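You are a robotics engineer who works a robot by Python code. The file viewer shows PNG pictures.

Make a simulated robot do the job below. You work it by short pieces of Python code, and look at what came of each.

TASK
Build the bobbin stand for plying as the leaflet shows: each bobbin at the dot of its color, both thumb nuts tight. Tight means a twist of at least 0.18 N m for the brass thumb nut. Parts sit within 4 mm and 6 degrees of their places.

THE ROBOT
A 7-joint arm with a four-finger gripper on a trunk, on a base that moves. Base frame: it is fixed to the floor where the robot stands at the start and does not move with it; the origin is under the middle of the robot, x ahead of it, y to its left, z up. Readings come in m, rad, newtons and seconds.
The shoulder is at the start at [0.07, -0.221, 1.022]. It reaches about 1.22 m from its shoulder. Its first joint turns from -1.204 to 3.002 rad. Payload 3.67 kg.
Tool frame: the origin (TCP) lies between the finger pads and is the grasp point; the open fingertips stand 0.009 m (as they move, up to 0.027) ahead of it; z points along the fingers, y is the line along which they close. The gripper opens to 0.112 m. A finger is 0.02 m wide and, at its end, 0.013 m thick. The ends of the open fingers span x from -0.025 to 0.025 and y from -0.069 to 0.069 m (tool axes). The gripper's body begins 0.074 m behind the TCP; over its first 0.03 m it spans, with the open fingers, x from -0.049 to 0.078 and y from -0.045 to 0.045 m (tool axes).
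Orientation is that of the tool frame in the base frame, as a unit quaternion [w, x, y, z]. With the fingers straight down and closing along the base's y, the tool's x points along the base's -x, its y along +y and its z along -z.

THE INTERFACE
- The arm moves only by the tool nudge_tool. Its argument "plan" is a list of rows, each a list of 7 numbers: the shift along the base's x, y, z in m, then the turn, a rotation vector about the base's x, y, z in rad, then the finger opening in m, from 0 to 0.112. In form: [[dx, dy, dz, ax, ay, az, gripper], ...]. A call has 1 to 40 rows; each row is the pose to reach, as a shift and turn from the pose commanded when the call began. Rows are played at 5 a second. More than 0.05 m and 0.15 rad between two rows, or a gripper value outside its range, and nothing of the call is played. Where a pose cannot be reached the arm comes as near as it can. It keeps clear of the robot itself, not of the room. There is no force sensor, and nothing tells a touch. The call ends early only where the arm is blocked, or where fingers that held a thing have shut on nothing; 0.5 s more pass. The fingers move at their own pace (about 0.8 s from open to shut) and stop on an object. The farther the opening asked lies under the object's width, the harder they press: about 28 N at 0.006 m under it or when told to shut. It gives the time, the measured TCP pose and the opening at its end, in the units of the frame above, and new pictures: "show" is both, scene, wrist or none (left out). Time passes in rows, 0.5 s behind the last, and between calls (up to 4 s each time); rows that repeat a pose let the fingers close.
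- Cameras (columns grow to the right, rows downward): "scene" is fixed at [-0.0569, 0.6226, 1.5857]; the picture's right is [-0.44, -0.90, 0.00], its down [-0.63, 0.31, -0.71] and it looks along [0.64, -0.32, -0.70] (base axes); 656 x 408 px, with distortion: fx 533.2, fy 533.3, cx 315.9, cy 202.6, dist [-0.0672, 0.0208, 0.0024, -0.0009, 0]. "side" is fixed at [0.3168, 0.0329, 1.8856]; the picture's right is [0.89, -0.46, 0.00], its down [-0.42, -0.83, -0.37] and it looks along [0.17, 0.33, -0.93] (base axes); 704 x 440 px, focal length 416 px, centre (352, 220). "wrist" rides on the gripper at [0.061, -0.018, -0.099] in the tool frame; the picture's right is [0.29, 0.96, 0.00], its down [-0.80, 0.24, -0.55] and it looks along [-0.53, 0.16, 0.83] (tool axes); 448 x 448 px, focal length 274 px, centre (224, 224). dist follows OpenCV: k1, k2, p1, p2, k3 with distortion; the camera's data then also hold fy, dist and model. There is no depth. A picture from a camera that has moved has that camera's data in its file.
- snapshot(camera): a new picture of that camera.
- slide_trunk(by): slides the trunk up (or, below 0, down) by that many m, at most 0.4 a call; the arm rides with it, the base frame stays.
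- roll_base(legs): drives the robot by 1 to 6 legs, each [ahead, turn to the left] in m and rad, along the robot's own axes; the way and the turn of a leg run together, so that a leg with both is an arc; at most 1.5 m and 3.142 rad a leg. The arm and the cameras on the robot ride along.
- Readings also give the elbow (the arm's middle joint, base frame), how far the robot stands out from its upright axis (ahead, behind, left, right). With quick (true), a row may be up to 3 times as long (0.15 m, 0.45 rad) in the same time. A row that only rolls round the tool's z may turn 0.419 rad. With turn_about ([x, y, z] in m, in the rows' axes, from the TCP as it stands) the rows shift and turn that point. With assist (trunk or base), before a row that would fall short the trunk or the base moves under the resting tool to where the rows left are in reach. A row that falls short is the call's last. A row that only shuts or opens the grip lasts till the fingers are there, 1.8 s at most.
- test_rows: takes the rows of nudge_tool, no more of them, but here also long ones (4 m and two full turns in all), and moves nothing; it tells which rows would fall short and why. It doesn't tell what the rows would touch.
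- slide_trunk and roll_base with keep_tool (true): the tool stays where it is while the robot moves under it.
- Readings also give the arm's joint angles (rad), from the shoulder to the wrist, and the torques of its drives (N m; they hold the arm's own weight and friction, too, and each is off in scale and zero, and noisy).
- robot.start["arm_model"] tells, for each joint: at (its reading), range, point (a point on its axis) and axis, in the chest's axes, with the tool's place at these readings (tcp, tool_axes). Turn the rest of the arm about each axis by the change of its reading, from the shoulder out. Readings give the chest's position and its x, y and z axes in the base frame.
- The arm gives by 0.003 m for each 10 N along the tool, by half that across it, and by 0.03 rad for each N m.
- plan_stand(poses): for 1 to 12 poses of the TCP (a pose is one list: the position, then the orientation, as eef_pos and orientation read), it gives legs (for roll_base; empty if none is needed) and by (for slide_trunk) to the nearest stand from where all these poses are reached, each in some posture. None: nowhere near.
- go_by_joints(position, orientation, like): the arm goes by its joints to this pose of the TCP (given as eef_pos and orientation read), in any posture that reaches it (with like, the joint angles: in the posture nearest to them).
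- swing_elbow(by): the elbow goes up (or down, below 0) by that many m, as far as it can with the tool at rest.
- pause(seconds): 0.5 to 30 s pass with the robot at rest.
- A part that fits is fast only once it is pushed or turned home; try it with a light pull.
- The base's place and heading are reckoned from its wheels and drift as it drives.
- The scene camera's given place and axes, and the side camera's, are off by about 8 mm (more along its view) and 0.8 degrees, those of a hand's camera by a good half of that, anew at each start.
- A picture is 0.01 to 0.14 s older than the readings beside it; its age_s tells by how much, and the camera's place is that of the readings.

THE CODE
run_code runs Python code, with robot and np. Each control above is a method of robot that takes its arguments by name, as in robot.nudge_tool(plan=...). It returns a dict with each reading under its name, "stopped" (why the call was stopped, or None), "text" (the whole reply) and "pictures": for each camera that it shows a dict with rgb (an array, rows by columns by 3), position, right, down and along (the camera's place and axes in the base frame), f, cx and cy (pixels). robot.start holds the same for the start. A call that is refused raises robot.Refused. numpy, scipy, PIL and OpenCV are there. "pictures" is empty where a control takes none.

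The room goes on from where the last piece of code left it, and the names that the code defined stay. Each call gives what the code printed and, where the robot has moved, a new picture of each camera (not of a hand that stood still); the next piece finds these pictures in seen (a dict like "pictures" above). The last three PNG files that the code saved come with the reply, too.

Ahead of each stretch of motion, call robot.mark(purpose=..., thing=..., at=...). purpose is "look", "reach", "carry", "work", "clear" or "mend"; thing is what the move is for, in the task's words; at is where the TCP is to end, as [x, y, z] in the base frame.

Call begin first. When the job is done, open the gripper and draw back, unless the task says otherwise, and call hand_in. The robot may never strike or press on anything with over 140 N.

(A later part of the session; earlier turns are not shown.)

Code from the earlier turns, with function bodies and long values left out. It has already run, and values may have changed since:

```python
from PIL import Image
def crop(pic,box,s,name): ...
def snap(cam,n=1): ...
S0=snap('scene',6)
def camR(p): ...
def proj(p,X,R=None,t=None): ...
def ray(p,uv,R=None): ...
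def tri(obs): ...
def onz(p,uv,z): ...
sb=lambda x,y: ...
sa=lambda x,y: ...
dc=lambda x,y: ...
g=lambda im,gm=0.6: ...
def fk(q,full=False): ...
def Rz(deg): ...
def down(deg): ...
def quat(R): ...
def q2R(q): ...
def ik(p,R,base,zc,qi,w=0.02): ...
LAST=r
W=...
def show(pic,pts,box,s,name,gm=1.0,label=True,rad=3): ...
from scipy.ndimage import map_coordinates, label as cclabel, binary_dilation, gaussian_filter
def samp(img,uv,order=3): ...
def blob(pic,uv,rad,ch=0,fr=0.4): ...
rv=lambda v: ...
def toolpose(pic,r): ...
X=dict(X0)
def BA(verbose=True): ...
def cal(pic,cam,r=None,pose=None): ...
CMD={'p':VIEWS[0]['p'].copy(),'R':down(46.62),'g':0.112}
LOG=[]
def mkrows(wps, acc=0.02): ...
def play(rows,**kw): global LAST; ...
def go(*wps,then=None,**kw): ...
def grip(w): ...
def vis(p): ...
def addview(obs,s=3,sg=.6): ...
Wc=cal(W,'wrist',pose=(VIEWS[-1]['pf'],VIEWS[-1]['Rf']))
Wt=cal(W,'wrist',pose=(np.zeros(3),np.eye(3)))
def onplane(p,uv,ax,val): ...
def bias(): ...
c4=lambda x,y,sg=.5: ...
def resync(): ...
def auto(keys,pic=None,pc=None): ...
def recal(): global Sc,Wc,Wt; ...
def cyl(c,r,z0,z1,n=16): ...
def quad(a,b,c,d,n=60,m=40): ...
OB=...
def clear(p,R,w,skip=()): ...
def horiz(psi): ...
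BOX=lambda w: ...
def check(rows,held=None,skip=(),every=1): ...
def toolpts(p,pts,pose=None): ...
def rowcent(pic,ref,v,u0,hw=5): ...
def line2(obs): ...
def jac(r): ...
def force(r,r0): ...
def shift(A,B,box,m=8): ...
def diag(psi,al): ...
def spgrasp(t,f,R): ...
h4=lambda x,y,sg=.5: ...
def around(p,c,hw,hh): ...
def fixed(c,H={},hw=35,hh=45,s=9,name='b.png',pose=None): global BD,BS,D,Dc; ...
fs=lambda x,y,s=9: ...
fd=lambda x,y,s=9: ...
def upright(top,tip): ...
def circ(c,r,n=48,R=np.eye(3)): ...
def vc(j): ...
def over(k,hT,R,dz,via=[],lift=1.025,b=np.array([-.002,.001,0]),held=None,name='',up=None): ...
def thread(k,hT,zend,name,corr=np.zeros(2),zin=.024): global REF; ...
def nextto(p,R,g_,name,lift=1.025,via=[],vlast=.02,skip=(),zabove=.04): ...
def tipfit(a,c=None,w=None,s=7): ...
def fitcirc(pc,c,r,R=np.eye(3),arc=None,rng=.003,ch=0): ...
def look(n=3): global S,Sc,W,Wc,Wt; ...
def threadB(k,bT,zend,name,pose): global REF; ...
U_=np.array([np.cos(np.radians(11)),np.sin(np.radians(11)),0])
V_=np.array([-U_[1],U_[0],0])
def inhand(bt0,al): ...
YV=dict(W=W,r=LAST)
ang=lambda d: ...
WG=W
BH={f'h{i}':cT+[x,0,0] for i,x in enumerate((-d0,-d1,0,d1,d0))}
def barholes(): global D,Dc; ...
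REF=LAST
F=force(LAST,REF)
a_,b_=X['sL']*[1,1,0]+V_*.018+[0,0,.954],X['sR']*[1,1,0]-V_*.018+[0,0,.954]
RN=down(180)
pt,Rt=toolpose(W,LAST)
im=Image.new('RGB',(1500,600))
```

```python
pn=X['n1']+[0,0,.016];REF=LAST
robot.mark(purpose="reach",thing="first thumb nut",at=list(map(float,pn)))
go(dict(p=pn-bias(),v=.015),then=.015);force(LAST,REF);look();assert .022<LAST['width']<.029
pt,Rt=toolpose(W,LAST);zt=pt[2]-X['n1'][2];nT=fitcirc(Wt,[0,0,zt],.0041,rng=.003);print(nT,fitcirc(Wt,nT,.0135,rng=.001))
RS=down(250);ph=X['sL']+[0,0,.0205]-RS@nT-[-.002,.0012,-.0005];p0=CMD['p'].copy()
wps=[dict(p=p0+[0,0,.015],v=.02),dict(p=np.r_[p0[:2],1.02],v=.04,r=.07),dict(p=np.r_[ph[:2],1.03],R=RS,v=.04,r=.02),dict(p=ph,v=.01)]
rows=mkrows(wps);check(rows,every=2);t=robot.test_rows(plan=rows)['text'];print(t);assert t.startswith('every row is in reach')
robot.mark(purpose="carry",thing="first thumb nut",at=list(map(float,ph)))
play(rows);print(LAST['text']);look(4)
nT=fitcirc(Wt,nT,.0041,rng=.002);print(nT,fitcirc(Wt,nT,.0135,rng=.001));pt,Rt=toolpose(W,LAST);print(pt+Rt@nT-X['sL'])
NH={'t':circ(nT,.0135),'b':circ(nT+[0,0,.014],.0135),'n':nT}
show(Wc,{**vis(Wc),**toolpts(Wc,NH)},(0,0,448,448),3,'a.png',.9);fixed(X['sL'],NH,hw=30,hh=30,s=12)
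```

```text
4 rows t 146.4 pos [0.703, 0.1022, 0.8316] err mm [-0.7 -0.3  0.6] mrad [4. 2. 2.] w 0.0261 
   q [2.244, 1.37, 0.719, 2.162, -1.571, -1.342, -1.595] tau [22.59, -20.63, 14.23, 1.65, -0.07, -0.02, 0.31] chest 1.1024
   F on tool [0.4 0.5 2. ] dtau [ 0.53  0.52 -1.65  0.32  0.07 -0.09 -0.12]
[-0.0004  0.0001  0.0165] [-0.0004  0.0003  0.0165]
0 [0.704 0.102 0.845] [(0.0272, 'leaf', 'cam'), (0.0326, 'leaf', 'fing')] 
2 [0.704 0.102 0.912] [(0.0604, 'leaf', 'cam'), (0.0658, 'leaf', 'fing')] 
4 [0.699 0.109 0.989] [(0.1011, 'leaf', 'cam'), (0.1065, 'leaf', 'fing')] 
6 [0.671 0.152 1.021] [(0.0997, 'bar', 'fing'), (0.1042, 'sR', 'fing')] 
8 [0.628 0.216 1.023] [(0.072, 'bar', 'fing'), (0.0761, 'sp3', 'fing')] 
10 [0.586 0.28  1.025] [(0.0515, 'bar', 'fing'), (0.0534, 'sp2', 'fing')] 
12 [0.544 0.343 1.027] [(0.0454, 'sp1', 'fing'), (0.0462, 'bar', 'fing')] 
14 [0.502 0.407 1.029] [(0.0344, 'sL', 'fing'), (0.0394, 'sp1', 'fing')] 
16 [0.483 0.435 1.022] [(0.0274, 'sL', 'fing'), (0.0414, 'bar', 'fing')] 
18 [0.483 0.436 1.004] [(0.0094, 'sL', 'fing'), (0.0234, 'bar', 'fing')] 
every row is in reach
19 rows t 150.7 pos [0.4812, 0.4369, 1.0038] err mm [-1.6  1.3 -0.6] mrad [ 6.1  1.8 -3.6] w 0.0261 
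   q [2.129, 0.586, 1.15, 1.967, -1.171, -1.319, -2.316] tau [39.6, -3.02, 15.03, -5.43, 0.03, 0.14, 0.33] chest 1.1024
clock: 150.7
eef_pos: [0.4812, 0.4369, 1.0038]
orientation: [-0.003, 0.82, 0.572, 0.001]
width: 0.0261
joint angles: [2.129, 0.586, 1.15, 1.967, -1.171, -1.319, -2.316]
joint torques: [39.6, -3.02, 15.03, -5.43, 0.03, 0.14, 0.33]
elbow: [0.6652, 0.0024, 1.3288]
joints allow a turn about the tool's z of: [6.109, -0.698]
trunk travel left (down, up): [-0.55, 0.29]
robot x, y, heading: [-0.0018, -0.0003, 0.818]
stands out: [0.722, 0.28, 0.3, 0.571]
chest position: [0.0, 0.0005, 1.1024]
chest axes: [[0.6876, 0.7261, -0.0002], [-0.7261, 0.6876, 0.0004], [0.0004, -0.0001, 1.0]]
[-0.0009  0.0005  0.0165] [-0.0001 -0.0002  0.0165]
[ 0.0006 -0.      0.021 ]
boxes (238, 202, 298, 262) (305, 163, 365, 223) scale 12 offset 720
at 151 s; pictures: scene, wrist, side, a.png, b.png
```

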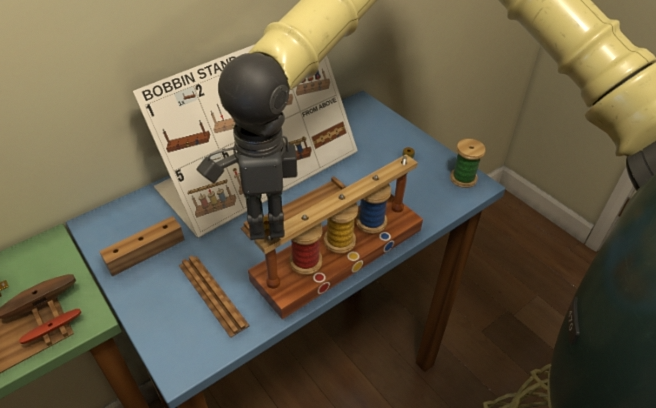

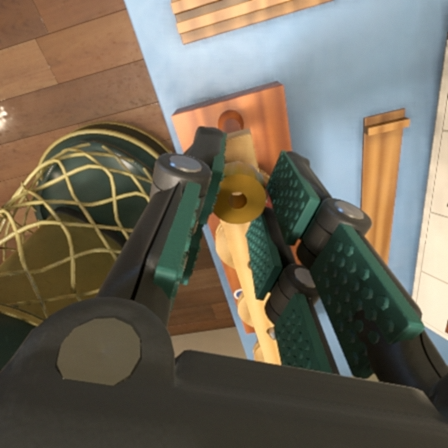

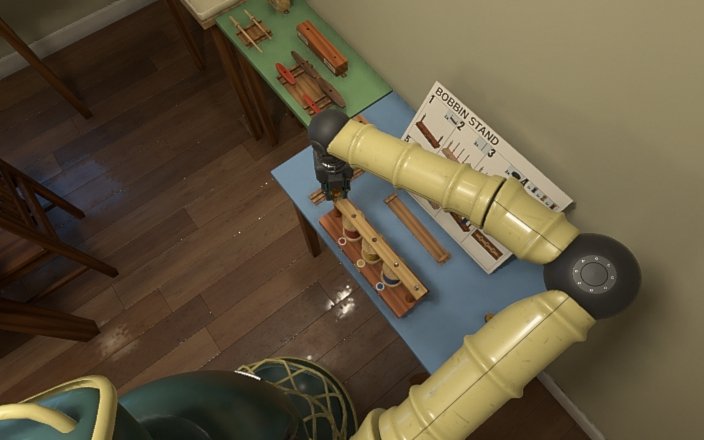

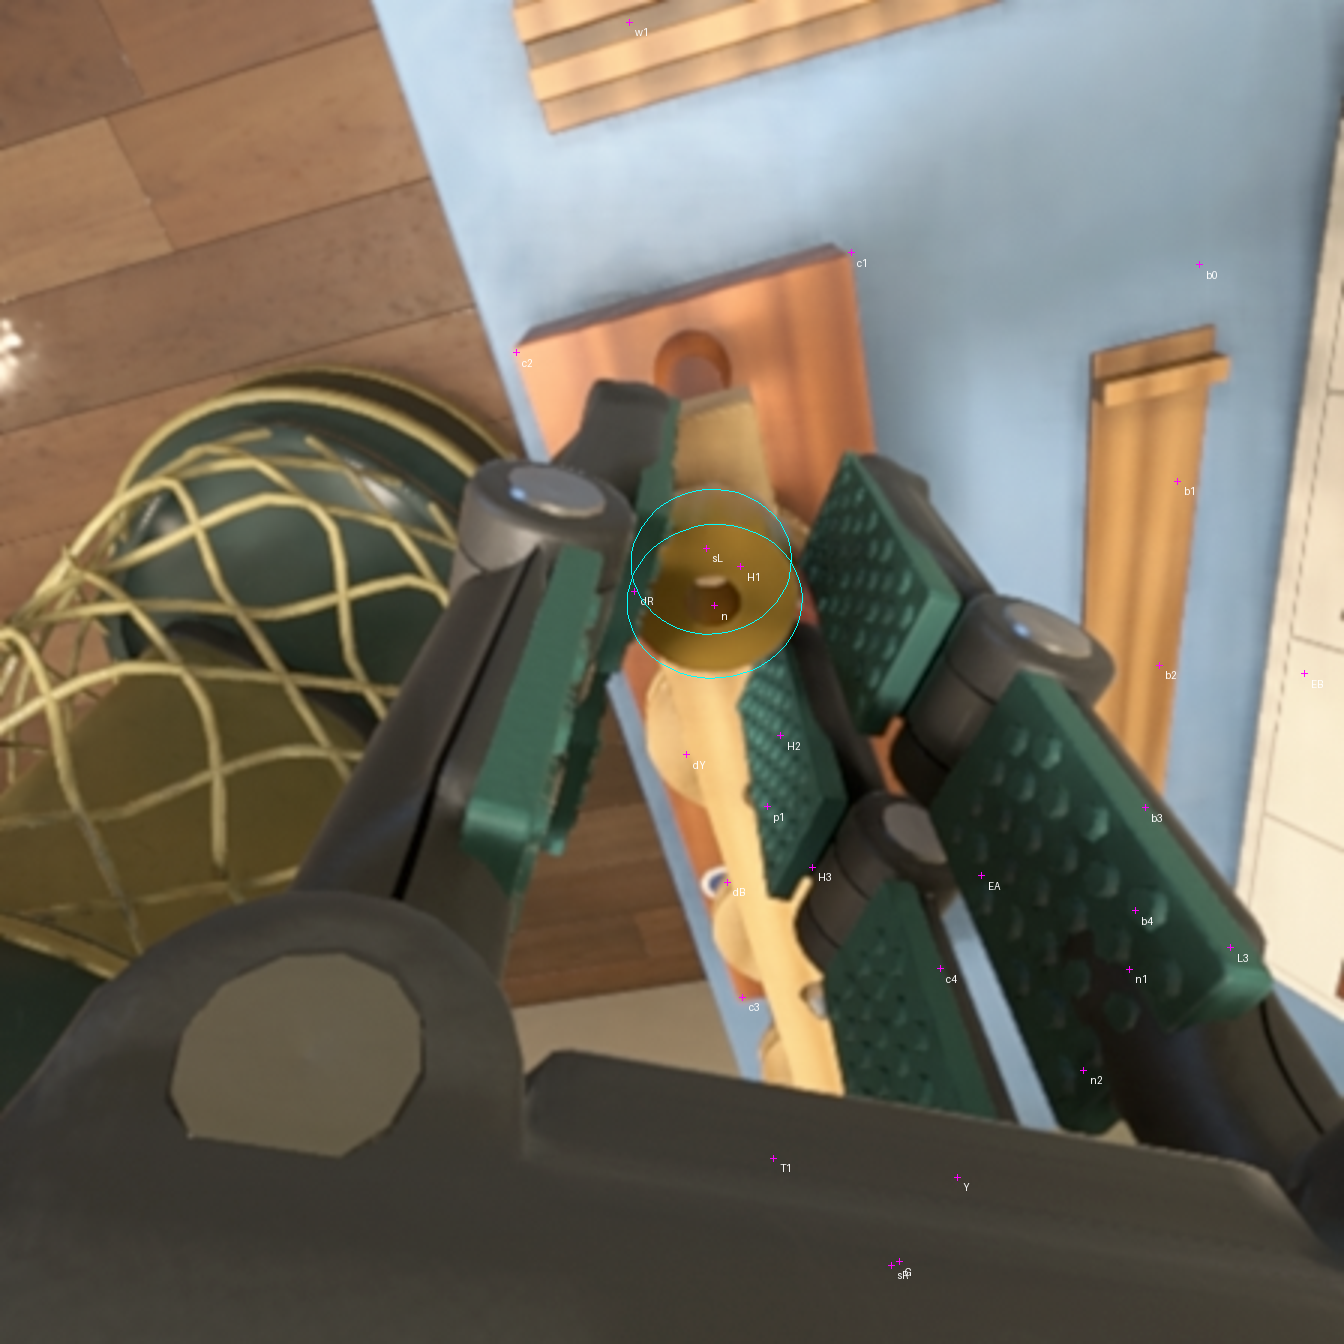

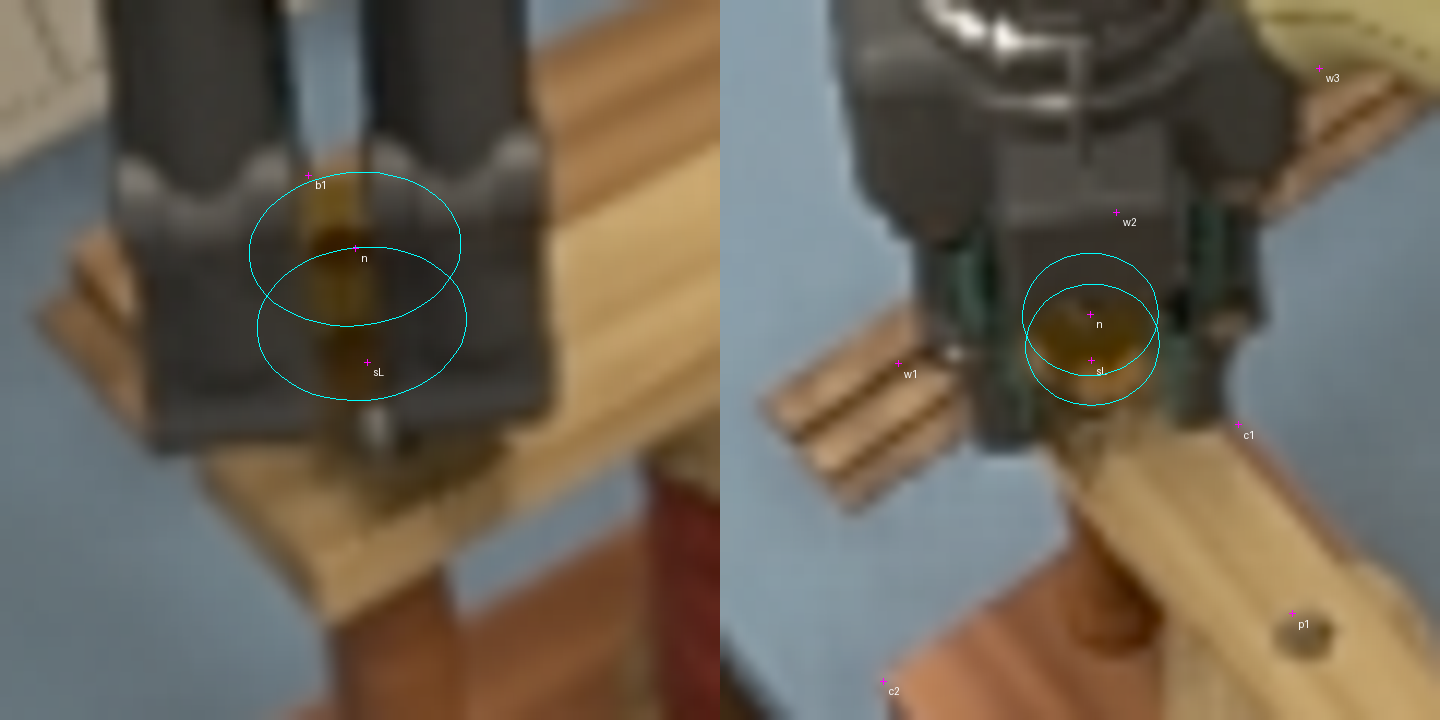

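```python
nT=np.array([0.,.0001,zt]);NH={'t':circ(nT,.0135),'b':circ(nT+[0,0,.014],.0135),'n':circ(nT,.004)}
sl=X['sL'];eb=np.r_[sl[:2],.954]+V_*.016
ov={'foot':proj(Wc,circ(np.r_[sl[:2],.8356],.012)),'bar':proj(Wc,np.array([eb-V_*.3+U_*.015,eb+U_*.015,eb-U_*.015,eb-V_*.3-U_*.015])),'st':proj(Wc,circ(sl,.004)),'dB':proj(Wc,circ(X['dB'],.0105)),'c1':proj(Wc,X['c1']),'c2':proj(Wc,X['c2'])}
show(Wc,{**ov,**toolpts(Wc,NH)},(160,70,300,310),5,'a.png',.9)
FH={f'f{s}{t}':np.array([[.005*s,t*.024,-.0],[.005*s,t*.024,.026],[.025*s,t*.024,.026],[.025*s,t*.024,0]]) for s in(1,-1) for t in(-1,)}
fixed(X['sL'],{**NH,**FH},hw=30,hh=30,s=12);print(pt+Rt@nT-X['sL'],X['c1'],X['c2'])
```

```text
boxes (238, 202, 298, 262) (305, 163, 365, 223) scale 12 offset 720
[0.0006 0.001  0.021 ] [0.528  0.4656 0.8324] [0.4268 0.4446 0.8363]
at 151 s; pictures: a.png, b.png
```

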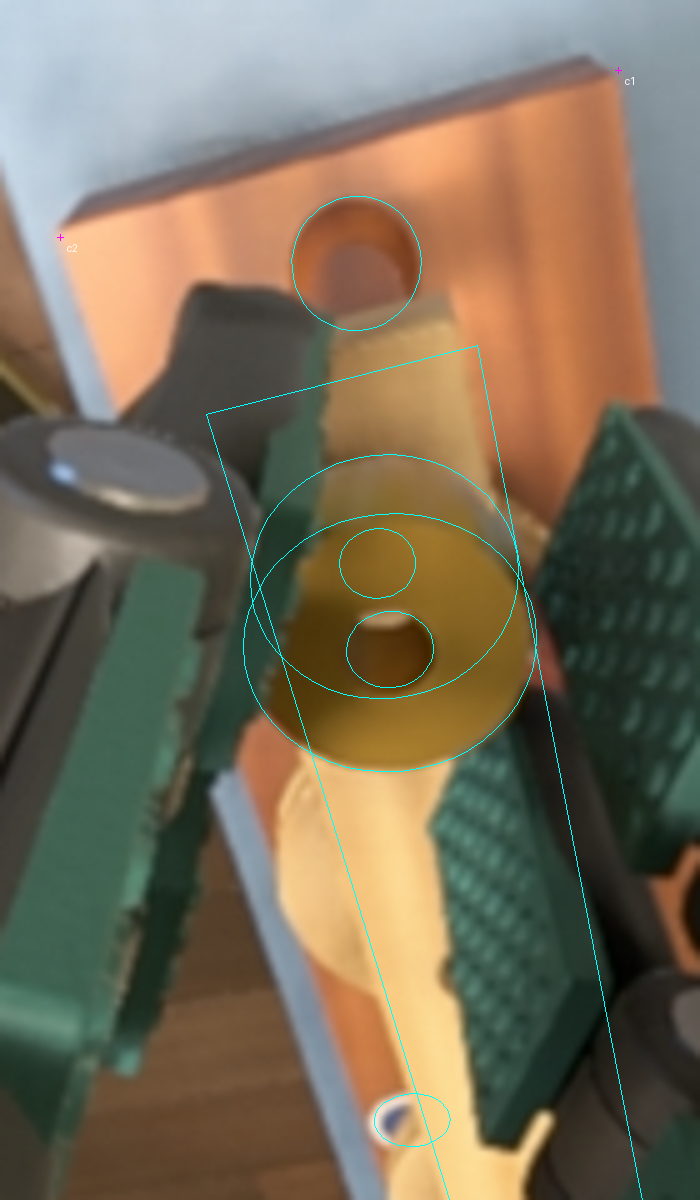

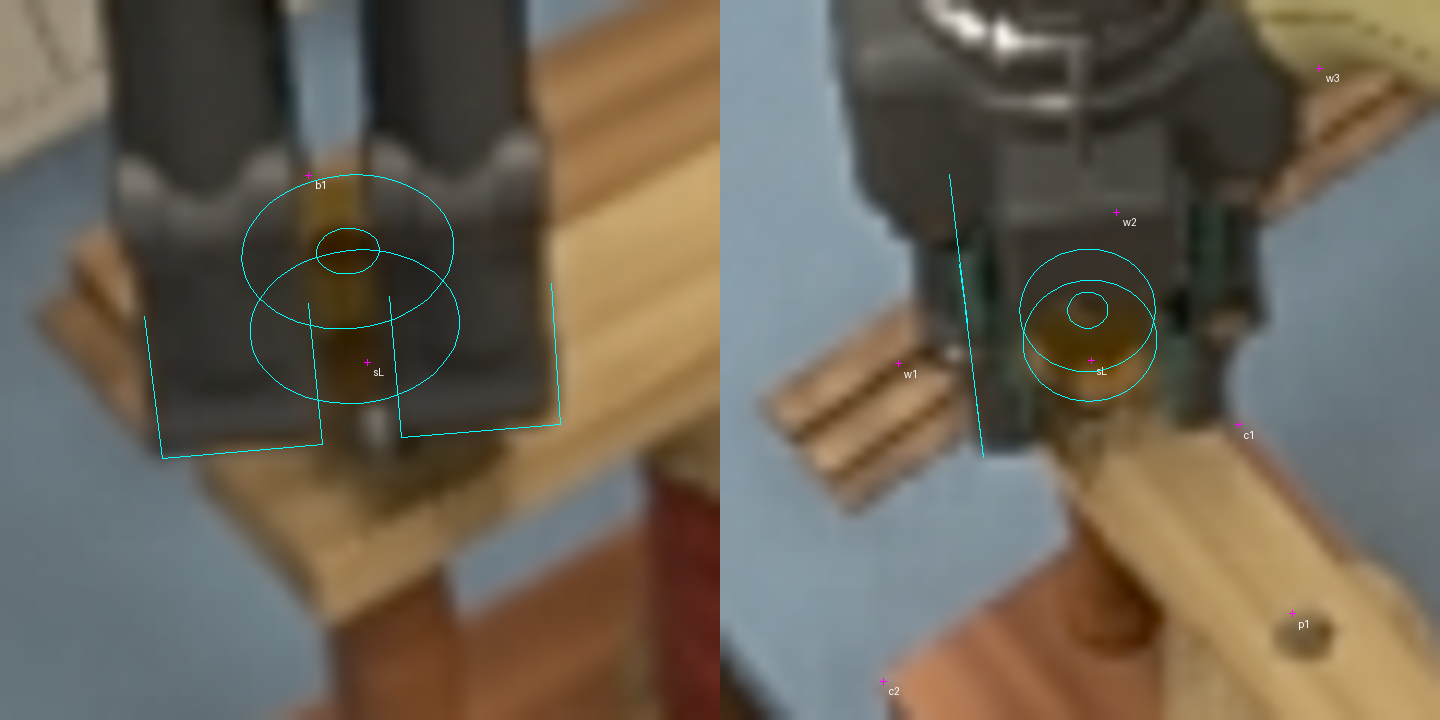

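```python
REF=LAST;WG=W;p1=CMD['p']+[-.001,-.0013,0]
def nutstat(s='sL'):
    look();pt,Rt=toolpose(W,LAST);n=fitcirc(Wt,nT,.0135,rng=.003,arc=(80,215));q=pt+Rt@(nT+[0,0,.014])-X[s]
    print('   nut underside from stud tip mm',np.round(q*1e3,1),'in hand',np.round(n*1e3,1));return q
robot.mark(purpose="work",thing="first thumb nut onto the left stud",at=list(map(float,p1-[0,0,.01])))
go(dict(p=p1-[0,0,.003],R=rv([-.003,0,0])@RS,v=.004),dict(p=p1-[0,0,.0095],v=.003));force(LAST,REF);nutstat()
show(Wc,toolpts(Wc,NH),(190,140,290,250),6,'a.png',.8)
```

```text
4 rows t 151.6 pos [0.4802, 0.4362, 0.9977] err mm [-1.6  1.9  2.8] mrad [ 5.8 -0.5 -3.6] w 0.0261 
   q [2.126, 0.583, 1.141, 1.974, -1.178, -1.311, -2.309] tau [35.71, -3.91, 13.15, -4.11, 0.39, -0.32, 0.5] chest 1.1025
   F on tool [0.6 2.4 4.4] dtau [-3.89 -0.89 -1.88  1.32  0.36 -0.46  0.17]
   nut underside from stud tip mm [-0.3 -0.1 -0.7] in hand [ 0.2  0.  16.5]
at 152 s; pictures: scene, wrist, side, a.png
```

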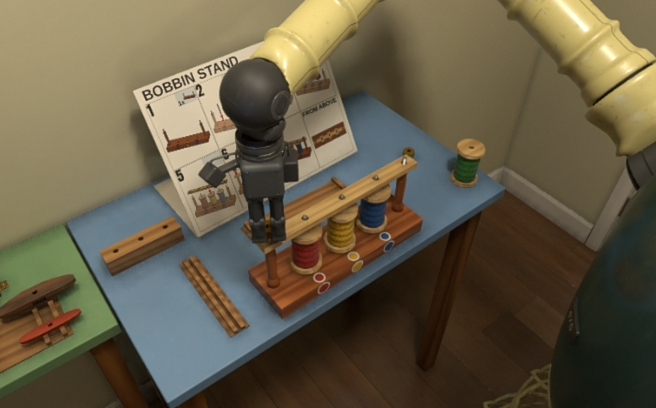

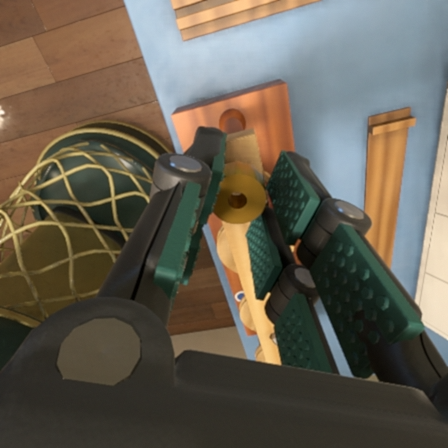

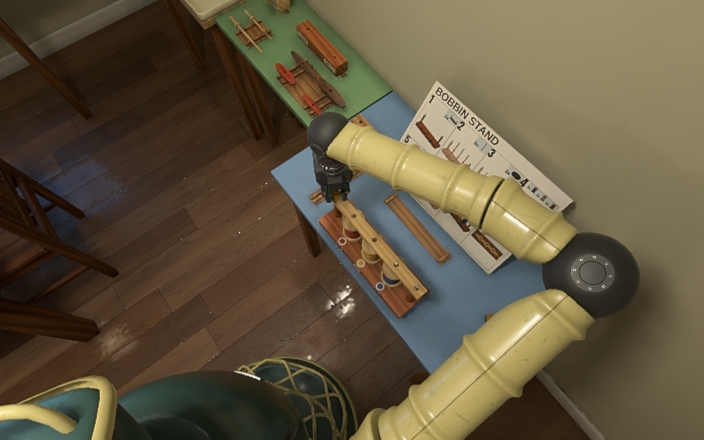

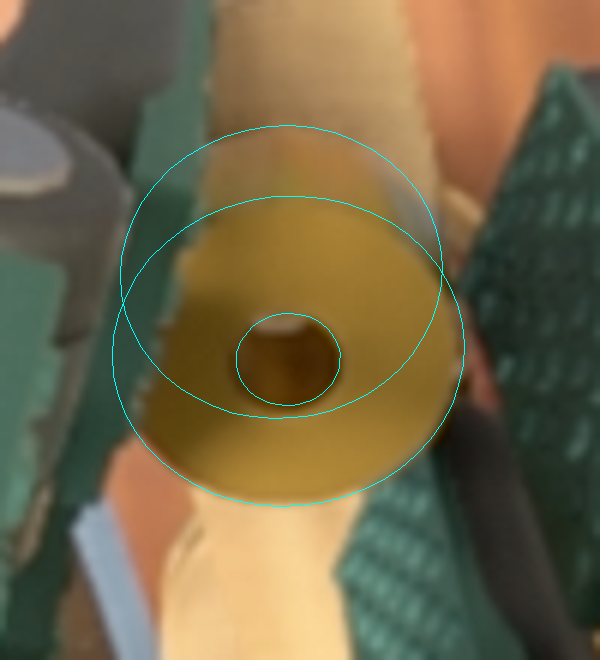

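```python
def rollrows(th,dz=0,dxy=(0,0),g_=None,step=.38):
    n=int(np.ceil(abs(th)/step+1));w=np.ones(n);w[0]=w[-1]=.5;s=np.cumsum(w)/w.sum();z=CMD['R'][:,2]
    return [[float(x) for x in (dxy[0]*a,dxy[1]*a,dz*a,*(z*th*a),CMD['g'] if g_ is None else g_)] for a in s]
robot.mark(purpose="work",thing="first thumb nut: screw on",at=list(map(float,CMD['p'])))
try:
    play(rollrows(2.6,-.0005))
except robot.Refused as e:
    print('refused',e);play(rollrows(2.6))
force(LAST,REF);nutstat();TURN=2.6
show(Wc,toolpts(Wc,NH),(190,140,290,250),6,'a.png',.8);fixed(X['sL'],{},hw=30,hh=30,s=10)
```

```text
8 rows t 153.9 pos [0.4807, 0.4366, 0.9933] err mm [-1.1  2.3 -1.1] mrad [-5.2 -3.6 -2.8] w 0.0261 
   q [2.405, 0.4, 0.775, 1.972, -0.918, -1.03, 0.117] tau [37.29, -2.66, 10.73, -6.56, 0.49, 0.05, 0.32] chest 1.1032
   F on tool [-0.3  0.7  4.7] dtau [-2.31  0.36 -4.3  -1.13  0.46 -0.09 -0.01]
   nut underside from stud tip mm [-0.1  0.1 -4.1] in hand [ 0.3  0.  16.5]
boxes (238, 202, 298, 262) (305, 163, 365, 223) scale 10 offset 600
at 154 s; pictures: scene, wrist, side, a.png, b.png
```

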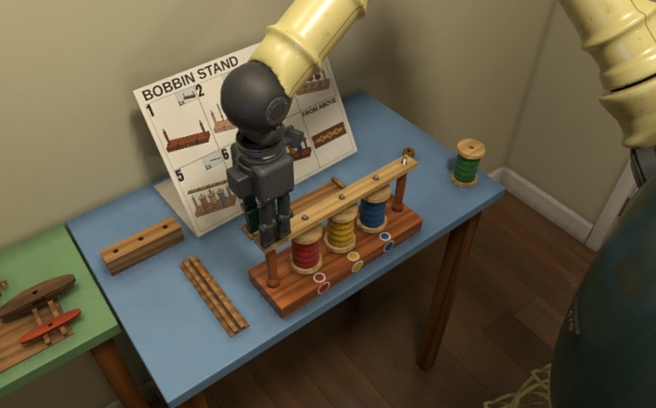

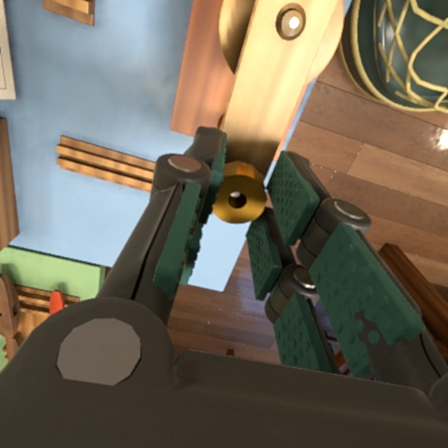

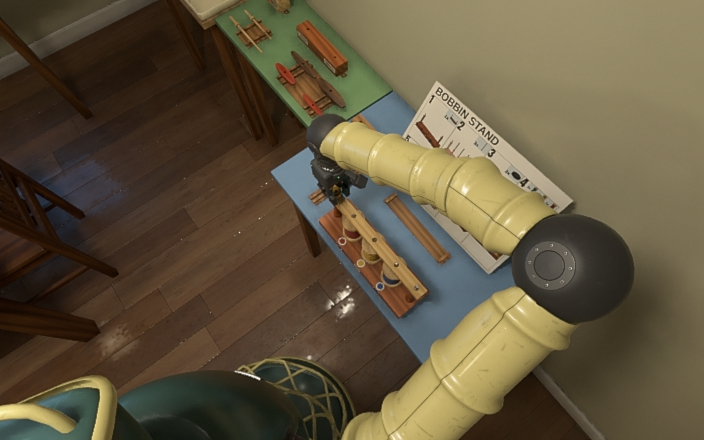

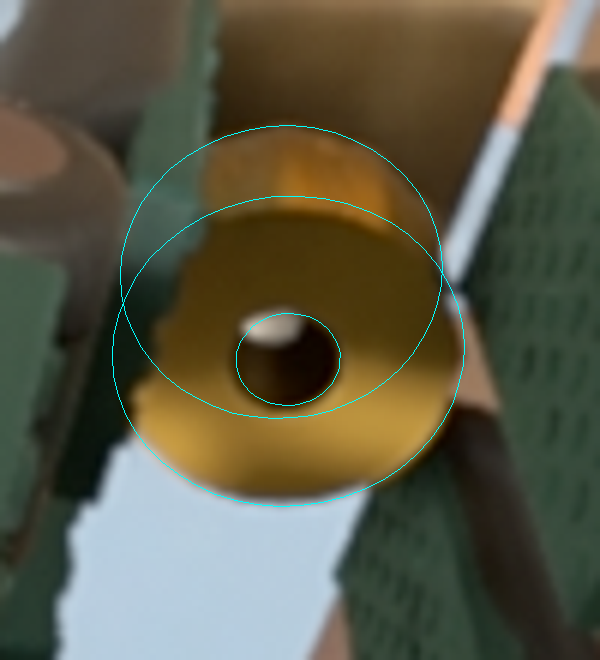

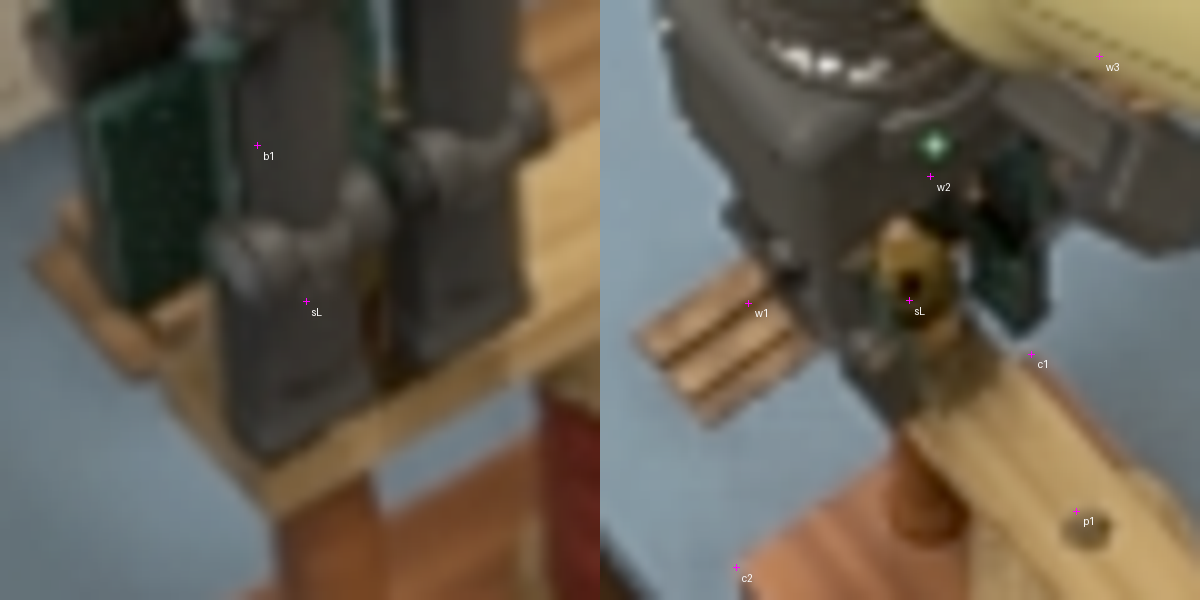

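```python
REF=LAST
go(dict(p=CMD['p']-[0,0,.0035],v=.003));F=force(LAST,REF);q=nutstat()
```

```text
2 rows t 154.5 pos [0.4803, 0.4353, 0.9904] err mm [-1.5  1.  -0.5] mrad [-5.2 -3.6 -1.2] w 0.0261 
   q [2.402, 0.4, 0.773, 1.974, -0.92, -1.026, 0.115] tau [36.61, -1.36, 10.07, -7.31, 0.14, -0.08, 0.37] chest 1.1032
   F on tool [-2.  -0.   0.3] dtau [-0.68  1.3  -0.66 -0.75 -0.35 -0.13  0.05]
   nut underside from stud tip mm [-0.2 -0.  -6.7] in hand [ 0.3  0.  16.5]
at 155 s; pictures: scene, wrist, side
```

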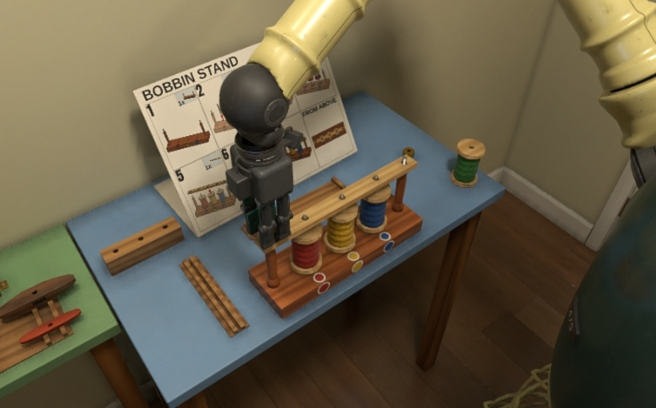

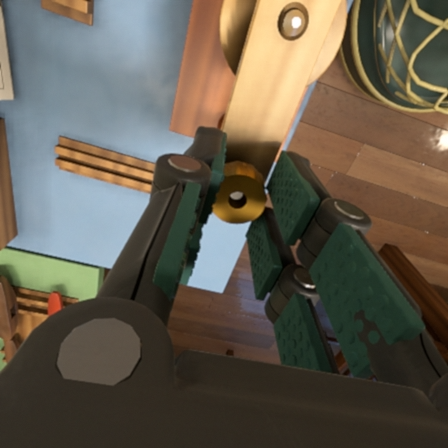

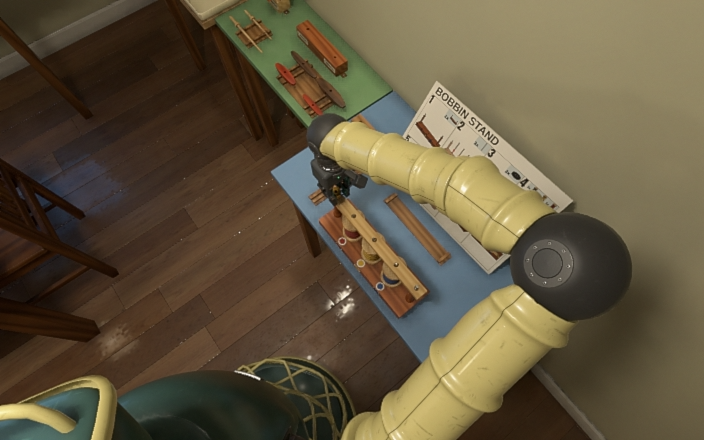

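```python
go(dict(p=CMD['p']-[0,0,.005],v=.003));F=force(LAST,REF);q=nutstat()
if F[2]<4:
    go(dict(p=CMD['p']-[0,0,.003],v=.003));F=force(LAST,REF);q=nutstat()
show(Wc,toolpts(Wc,NH),(190,140,290,250),6,'a.png',.8)
```

```text
2 rows t 155.1 pos [0.4803, 0.4367, 0.9891] err mm [-1.5  2.4  3.2] mrad [-3.6 -4.9 -1.2] w 0.0261 
   q [2.402, 0.398, 0.77, 1.974, -0.923, -1.021, 0.117] tau [31.94, -3.89, 7.8, -4.05, 0.43, -0.33, 0.25] chest 1.1018
   F on tool [-0.6  1.5  8.2] dtau [-5.35 -1.23 -2.93  2.51 -0.06 -0.38 -0.07]
   nut underside from stud tip mm [ 0.2  0.4 -8. ] in hand [ 0.3  0.  16.5]
at 155 s; pictures: scene, wrist, side, a.png
```

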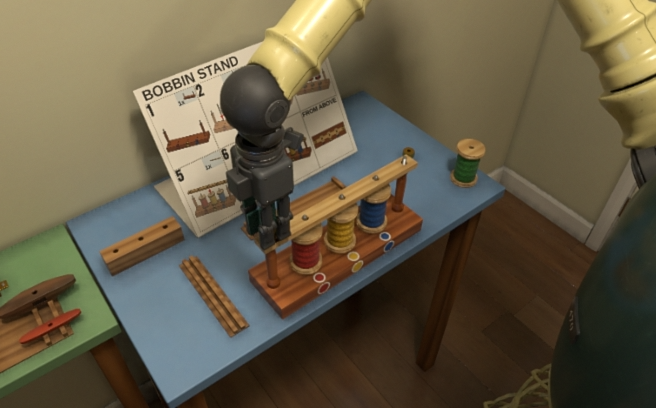

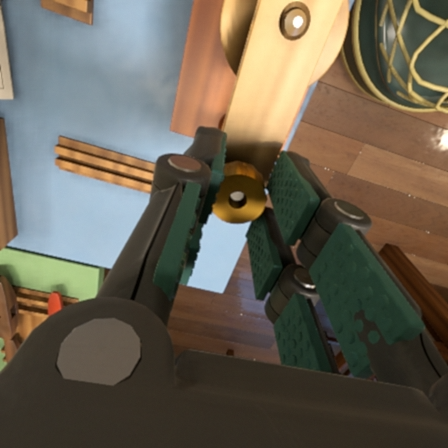

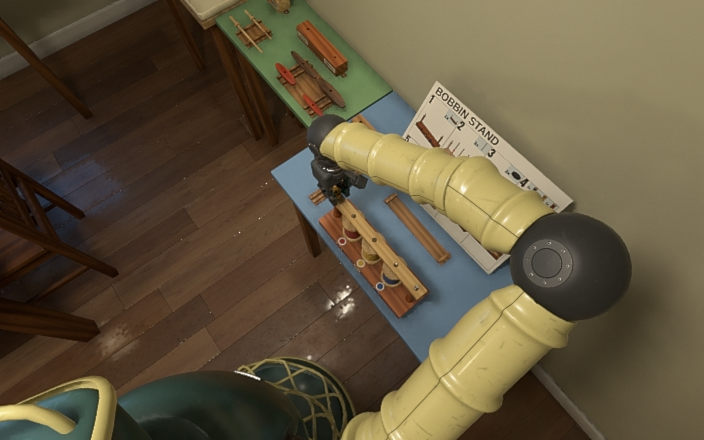

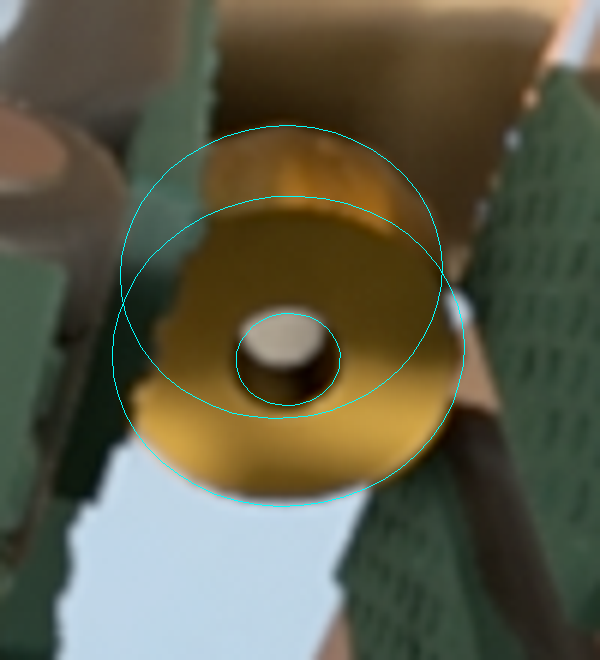

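```python
def studdepth():
    zs=np.arange(0.0,.014,.0001);P=nT+np.array([-.0035,0,0])+np.outer(zs,[0,0,1]);val=samp(W['rgb'][...,2],proj(Wt,P));d=np.gradient(gaussian_filter(val,3));return round((.014-zs[d.argmax()])*1e3,1)
print('depth',studdepth())
play(rollrows(2.7,-.0005));force(LAST,REF);nutstat();TURN=2.7;print('depth',studdepth());print(LAST["joints allow a turn about the tool's z of"])
show(Wc,toolpts(Wc,NH),(190,140,290,250),6,'a.png',.8)
```

```text
depth 8.5
9 rows t 157.5 pos [0.4815, 0.4362, 0.9896] err mm [-0.3  1.9  4.2] mrad [ 3.  -0.  -1.4] w 0.0261 
   q [2.681, -0.061, 0.311, 1.976, -0.126, -0.712, 2.154] tau [29.16, 6.53, -0.93, -7.61, -0.01, -0.63, 0.37] chest 1.102
   F on tool [-9.8  6.   3.4] dtau [ -8.13   9.19 -11.66  -1.05  -0.5   -0.68   0.05]
   nut underside from stud tip mm [-0.2 -0.3 -8.2] in hand [ 0.  -0.2 16.5]
depth 8.9
[0.873, -5.934]
at 157 s; pictures: scene, wrist, side, a.png
```

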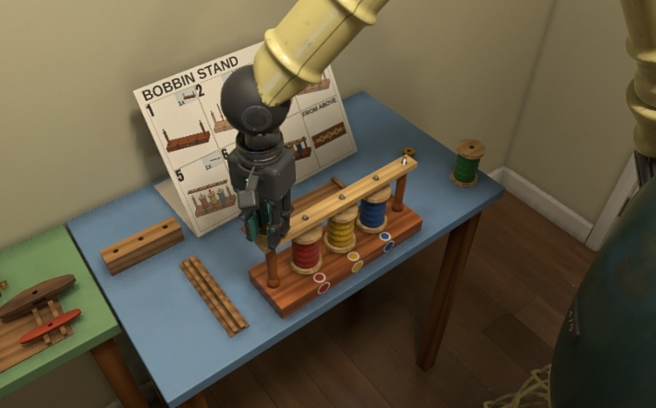

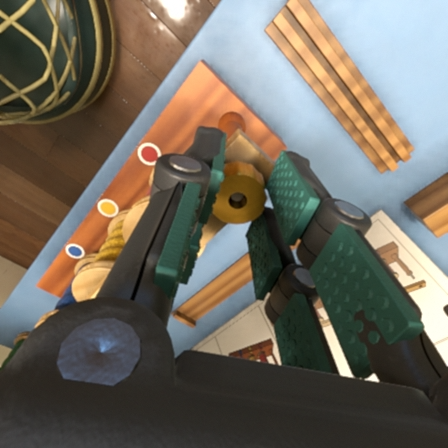

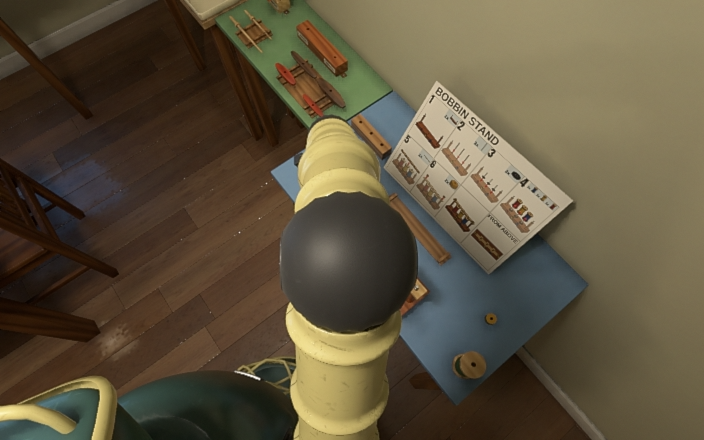

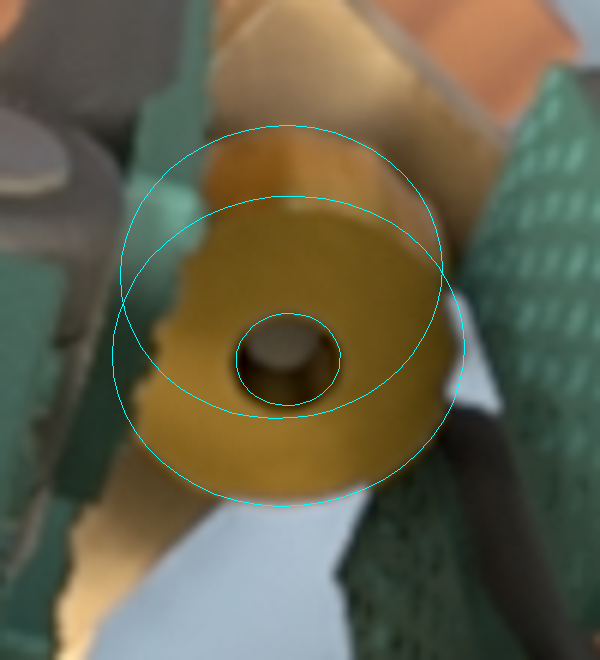

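```python
def standshift(): print('   stand px',shift(S0,S,(312,272,330,295))[0],shift(S0,S,(379,233,397,254))[0])
standshift()
def rewind(th,up):
    rows=[[0,0,up,0,0,0,CMD['g']],[0,0,up,0,0,0,.04]] if up>.0008 else [[0,0,0,0,0,0,.04]]
    u=rows[-1][2];rows+=[[0,0,u,*r[3:6],.04] for r in rollrows(-th,step=.41)]
    play(rows);look()
    n=fitcirc(Wt,nT,.0135,rng=.003,arc=(80,250));pt,Rt=toolpose(W,LAST);print('   nut in hand',np.round(n*1e3,1),'TCP-stud',np.round((pt-X[STUD])*1e3,1));return n,pt,Rt
STUD='sL'
n,pt,Rt=rewind(5.6,.0045)
show(Wt,{'a':proj(Wt,circ(n,.0135))},(170,130,310,260),6,'a.png',.8)
```

```text
stand px [0.1667 0.1667] [0. 0.]
17 rows t 161.4 pos [0.4793, 0.4356, 0.9906] err mm [-2.5  1.3  0.7] mrad [1.6 1.5 2.4] w 0.04 
   q [2.079, 0.595, 1.185, 1.976, -1.211, -1.339, -2.597] tau [38.55, -3.72, 14.65, -4.69, 0.14, -0.08, 0.34] chest 1.1028
   nut in hand [ 1.2 -0.2 16.5] TCP-stud [-1.4 -0.3 23.6]
at 161 s; pictures: scene, wrist, side, a.png
```

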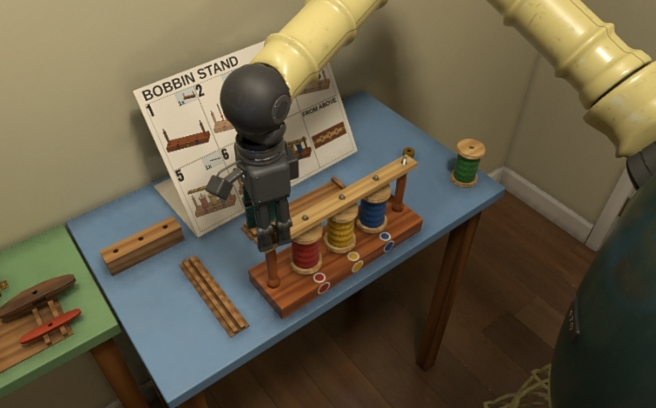

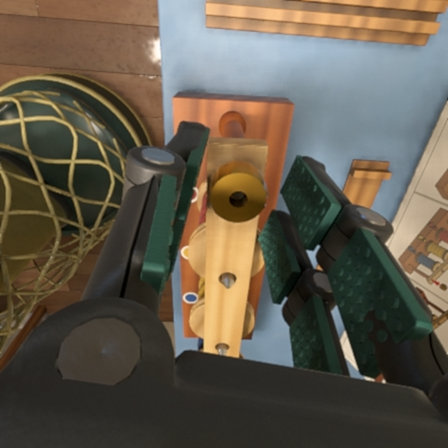

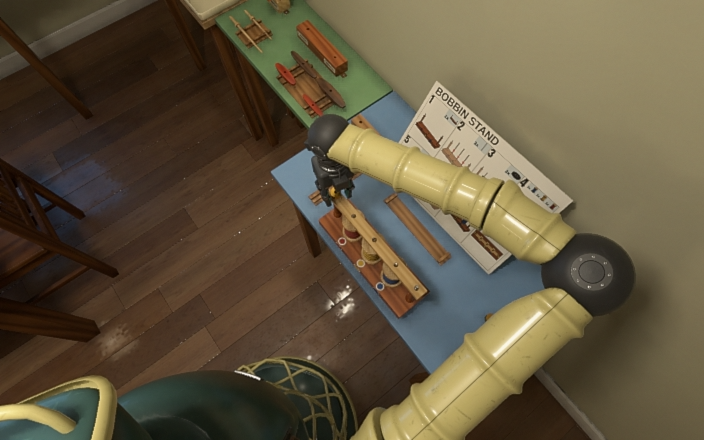

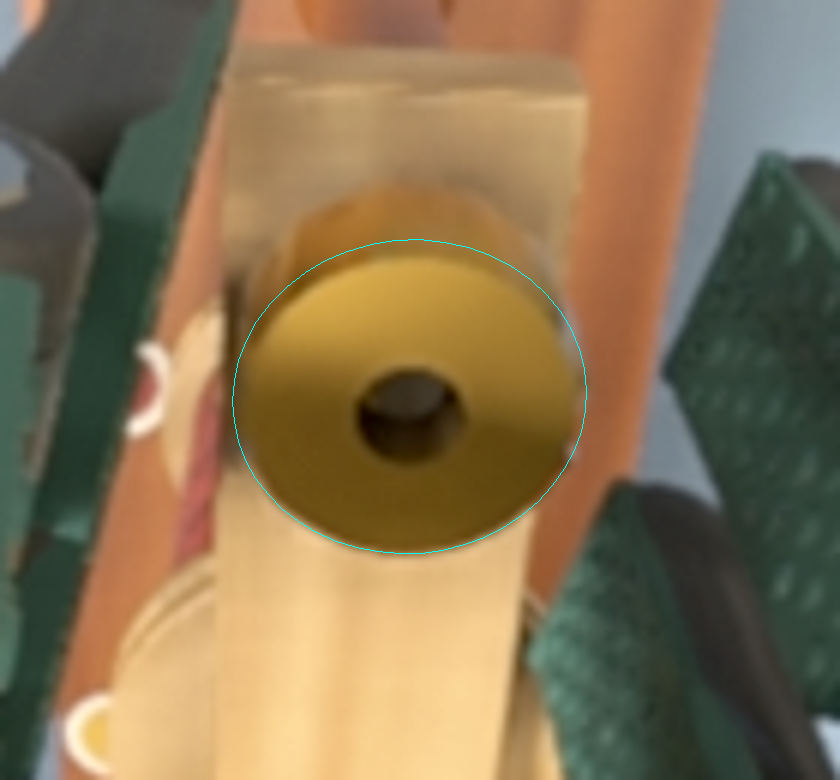

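```python
def stroke(th,dz,pre=(0,0,0),close=True):
    global TURN
    rows=[]
    if np.any(pre): rows.append([*map(float,pre),0,0,0,CMD['g']])
    if close: rows.append([*map(float,pre),0,0,0,.015])
    for r in rollrows(th,dz,g_=.015): rows.append([float(r[0]+pre[0]),float(r[1]+pre[1]),float(r[2]+pre[2]),*r[3:]])
    play(rows);TURN+=th;q=nutstat(STUD);print('   turned',round(TURN,2),'depth',studdepth(),LAST.get("joints allow a turn about the tool's z of"));standshift()
    show(Wc,toolpts(Wc,NH),(190,140,290,250),6,'a.png',.8)
stroke(5.9,-.002,pre=(.0003,0,-.0013))
```

```text
19 rows t 165.8 pos [0.4807, 0.4355, 0.9879] err mm [-1.4  1.2  1.3] mrad [ 5.8  0.5 -3.1] w 0.0253 
   q [2.693, -0.108, 0.274, 1.979, -0.031, -0.702, 2.372] tau [30.94, 9.08, -3.43, -8.08, -0.19, -0.68, 0.3] chest 1.1016
   nut underside from stud tip mm [-0.3 -0.6 -9.2] in hand [ 0.  -0.2 16.5]
   turned 8.6 depth 10.3 [0.698, -6.283]
   stand px [0.1667 0.1667] [0. 0.]
at 166 s; pictures: scene, wrist, side, a.png
```

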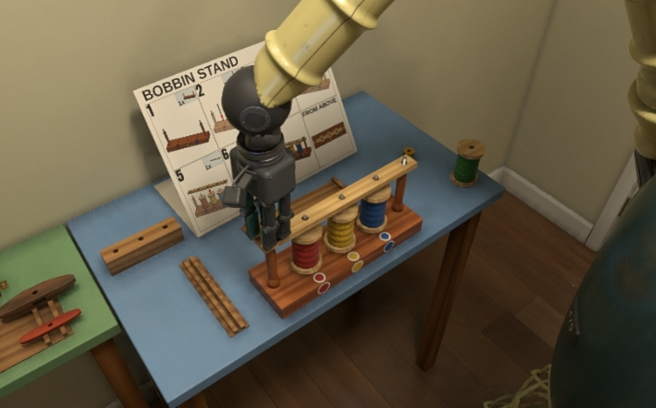

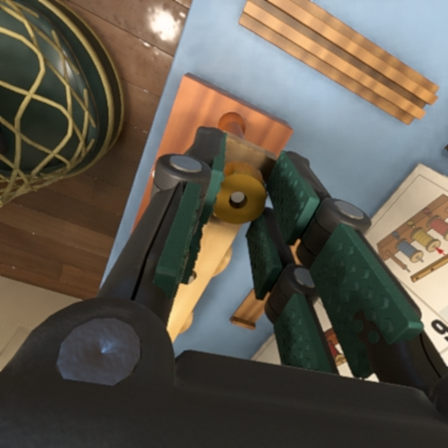

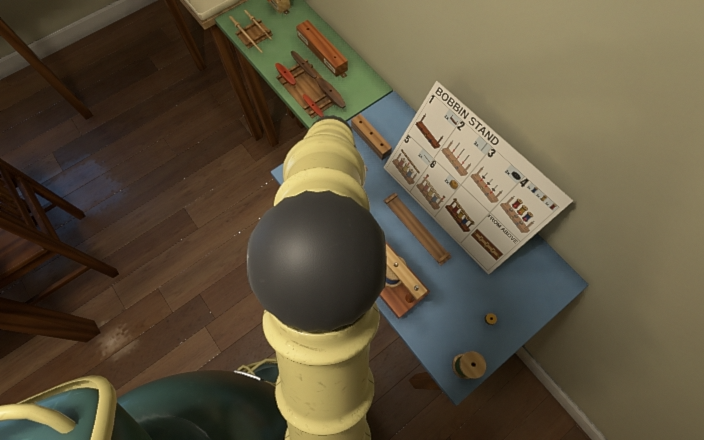

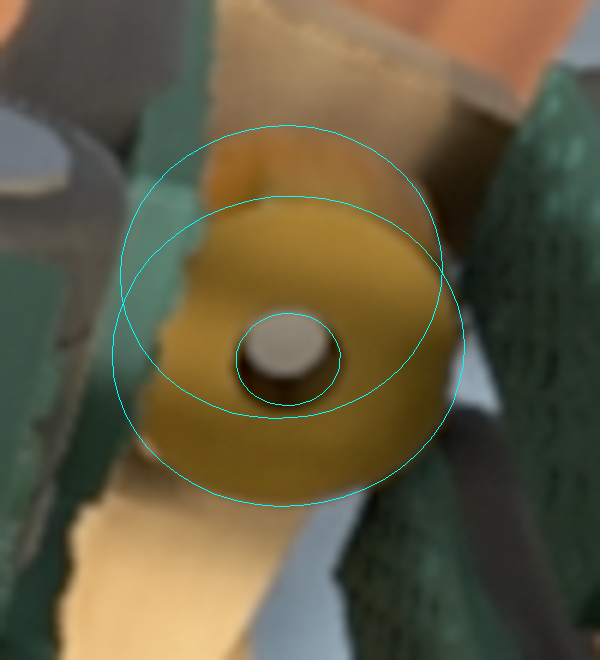

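```python
T0=np.mean([l['r']['joint torques'][6] for l in LOG if abs(l['R'][2,2])>.99]);print(T0,np.std([l['r']['joint torques'][6] for l in LOG if abs(l['R'][2,2])>.99]))
for i in range(2):
    n,pt,Rt=rewind(5.9,0)
    stroke(5.9,-.0012)
    if LAST['joint torques'][6]-T0>.17: break
```

```text
0.3486 0.06835232256478195
17 rows t 169.9 pos [0.4814, 0.4353, 0.9854] err mm [-0.7  1.  -1.2] mrad [ 1.6 -1.4  1. ] w 0.0401 
   q [2.068, 0.599, 1.19, 1.979, -1.225, -1.344, -2.588] tau [40.71, -3.82, 15.0, -4.97, 0.05, -0.01, 0.34] chest 1.1034
   nut in hand [ 0.2 -0.7 16.5] TCP-stud [ 0.6 -0.7 19.2]
18 rows t 174.2 pos [0.4808, 0.436, 0.9848] err mm [-1.3  1.7 -0.6] mrad [ 1.4  1.1 -7.5] w 0.0258 
   q [2.686, -0.094, 0.286, 1.977, -0.065, -0.702, 2.403] tau [33.49, 7.8, -0.08, -9.15, 0.2, -0.72, 0.45] chest 1.1007
   nut underside from stud tip mm [ -0.3  -0.2 -12.8] in hand [-0.5  0.4 16.5]
   turned 14.5 depth 12.3 [0.698, -6.283]
   stand px [0. 0.] [0. 0.]
17 rows t 178.3 pos [0.4805, 0.4363, 0.9848] err mm [-1.6  2.  -0.6] mrad [-2.6  3.  -0.5] w 0.0396 
   q [2.066, 0.595, 1.19, 1.974, -1.22, -1.346, -2.592] tau [40.27, -4.01, 14.89, -2.87, 0.19, 0.05, 0.37] chest 1.1009
   nut in hand [-0.7  0.6 16.5] TCP-stud [ 0.1  0.1 17.9]
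18 rows t 182.7 pos [0.4813, 0.4361, 0.9836] err mm [-0.8  1.8 -0.6] mrad [ 2.5  2.8 -3.1] w 0.0257 
   q [2.679, -0.077, 0.298, 1.979, -0.098, -0.698, 2.429] tau [33.02, 8.98, 1.23, -9.3, 0.29, -0.36, 0.36] chest 1.1011
   nut underside from stud tip mm [  0.   -0.1 -14.7] in hand [-0.8  0.5 16.5]
   turned 20.4 depth 13.4 [0.873, -6.283]
   stand px [0.     0.1667] [0. 0.]
at 183 s; pictures: scene, wrist, side, a.png
```

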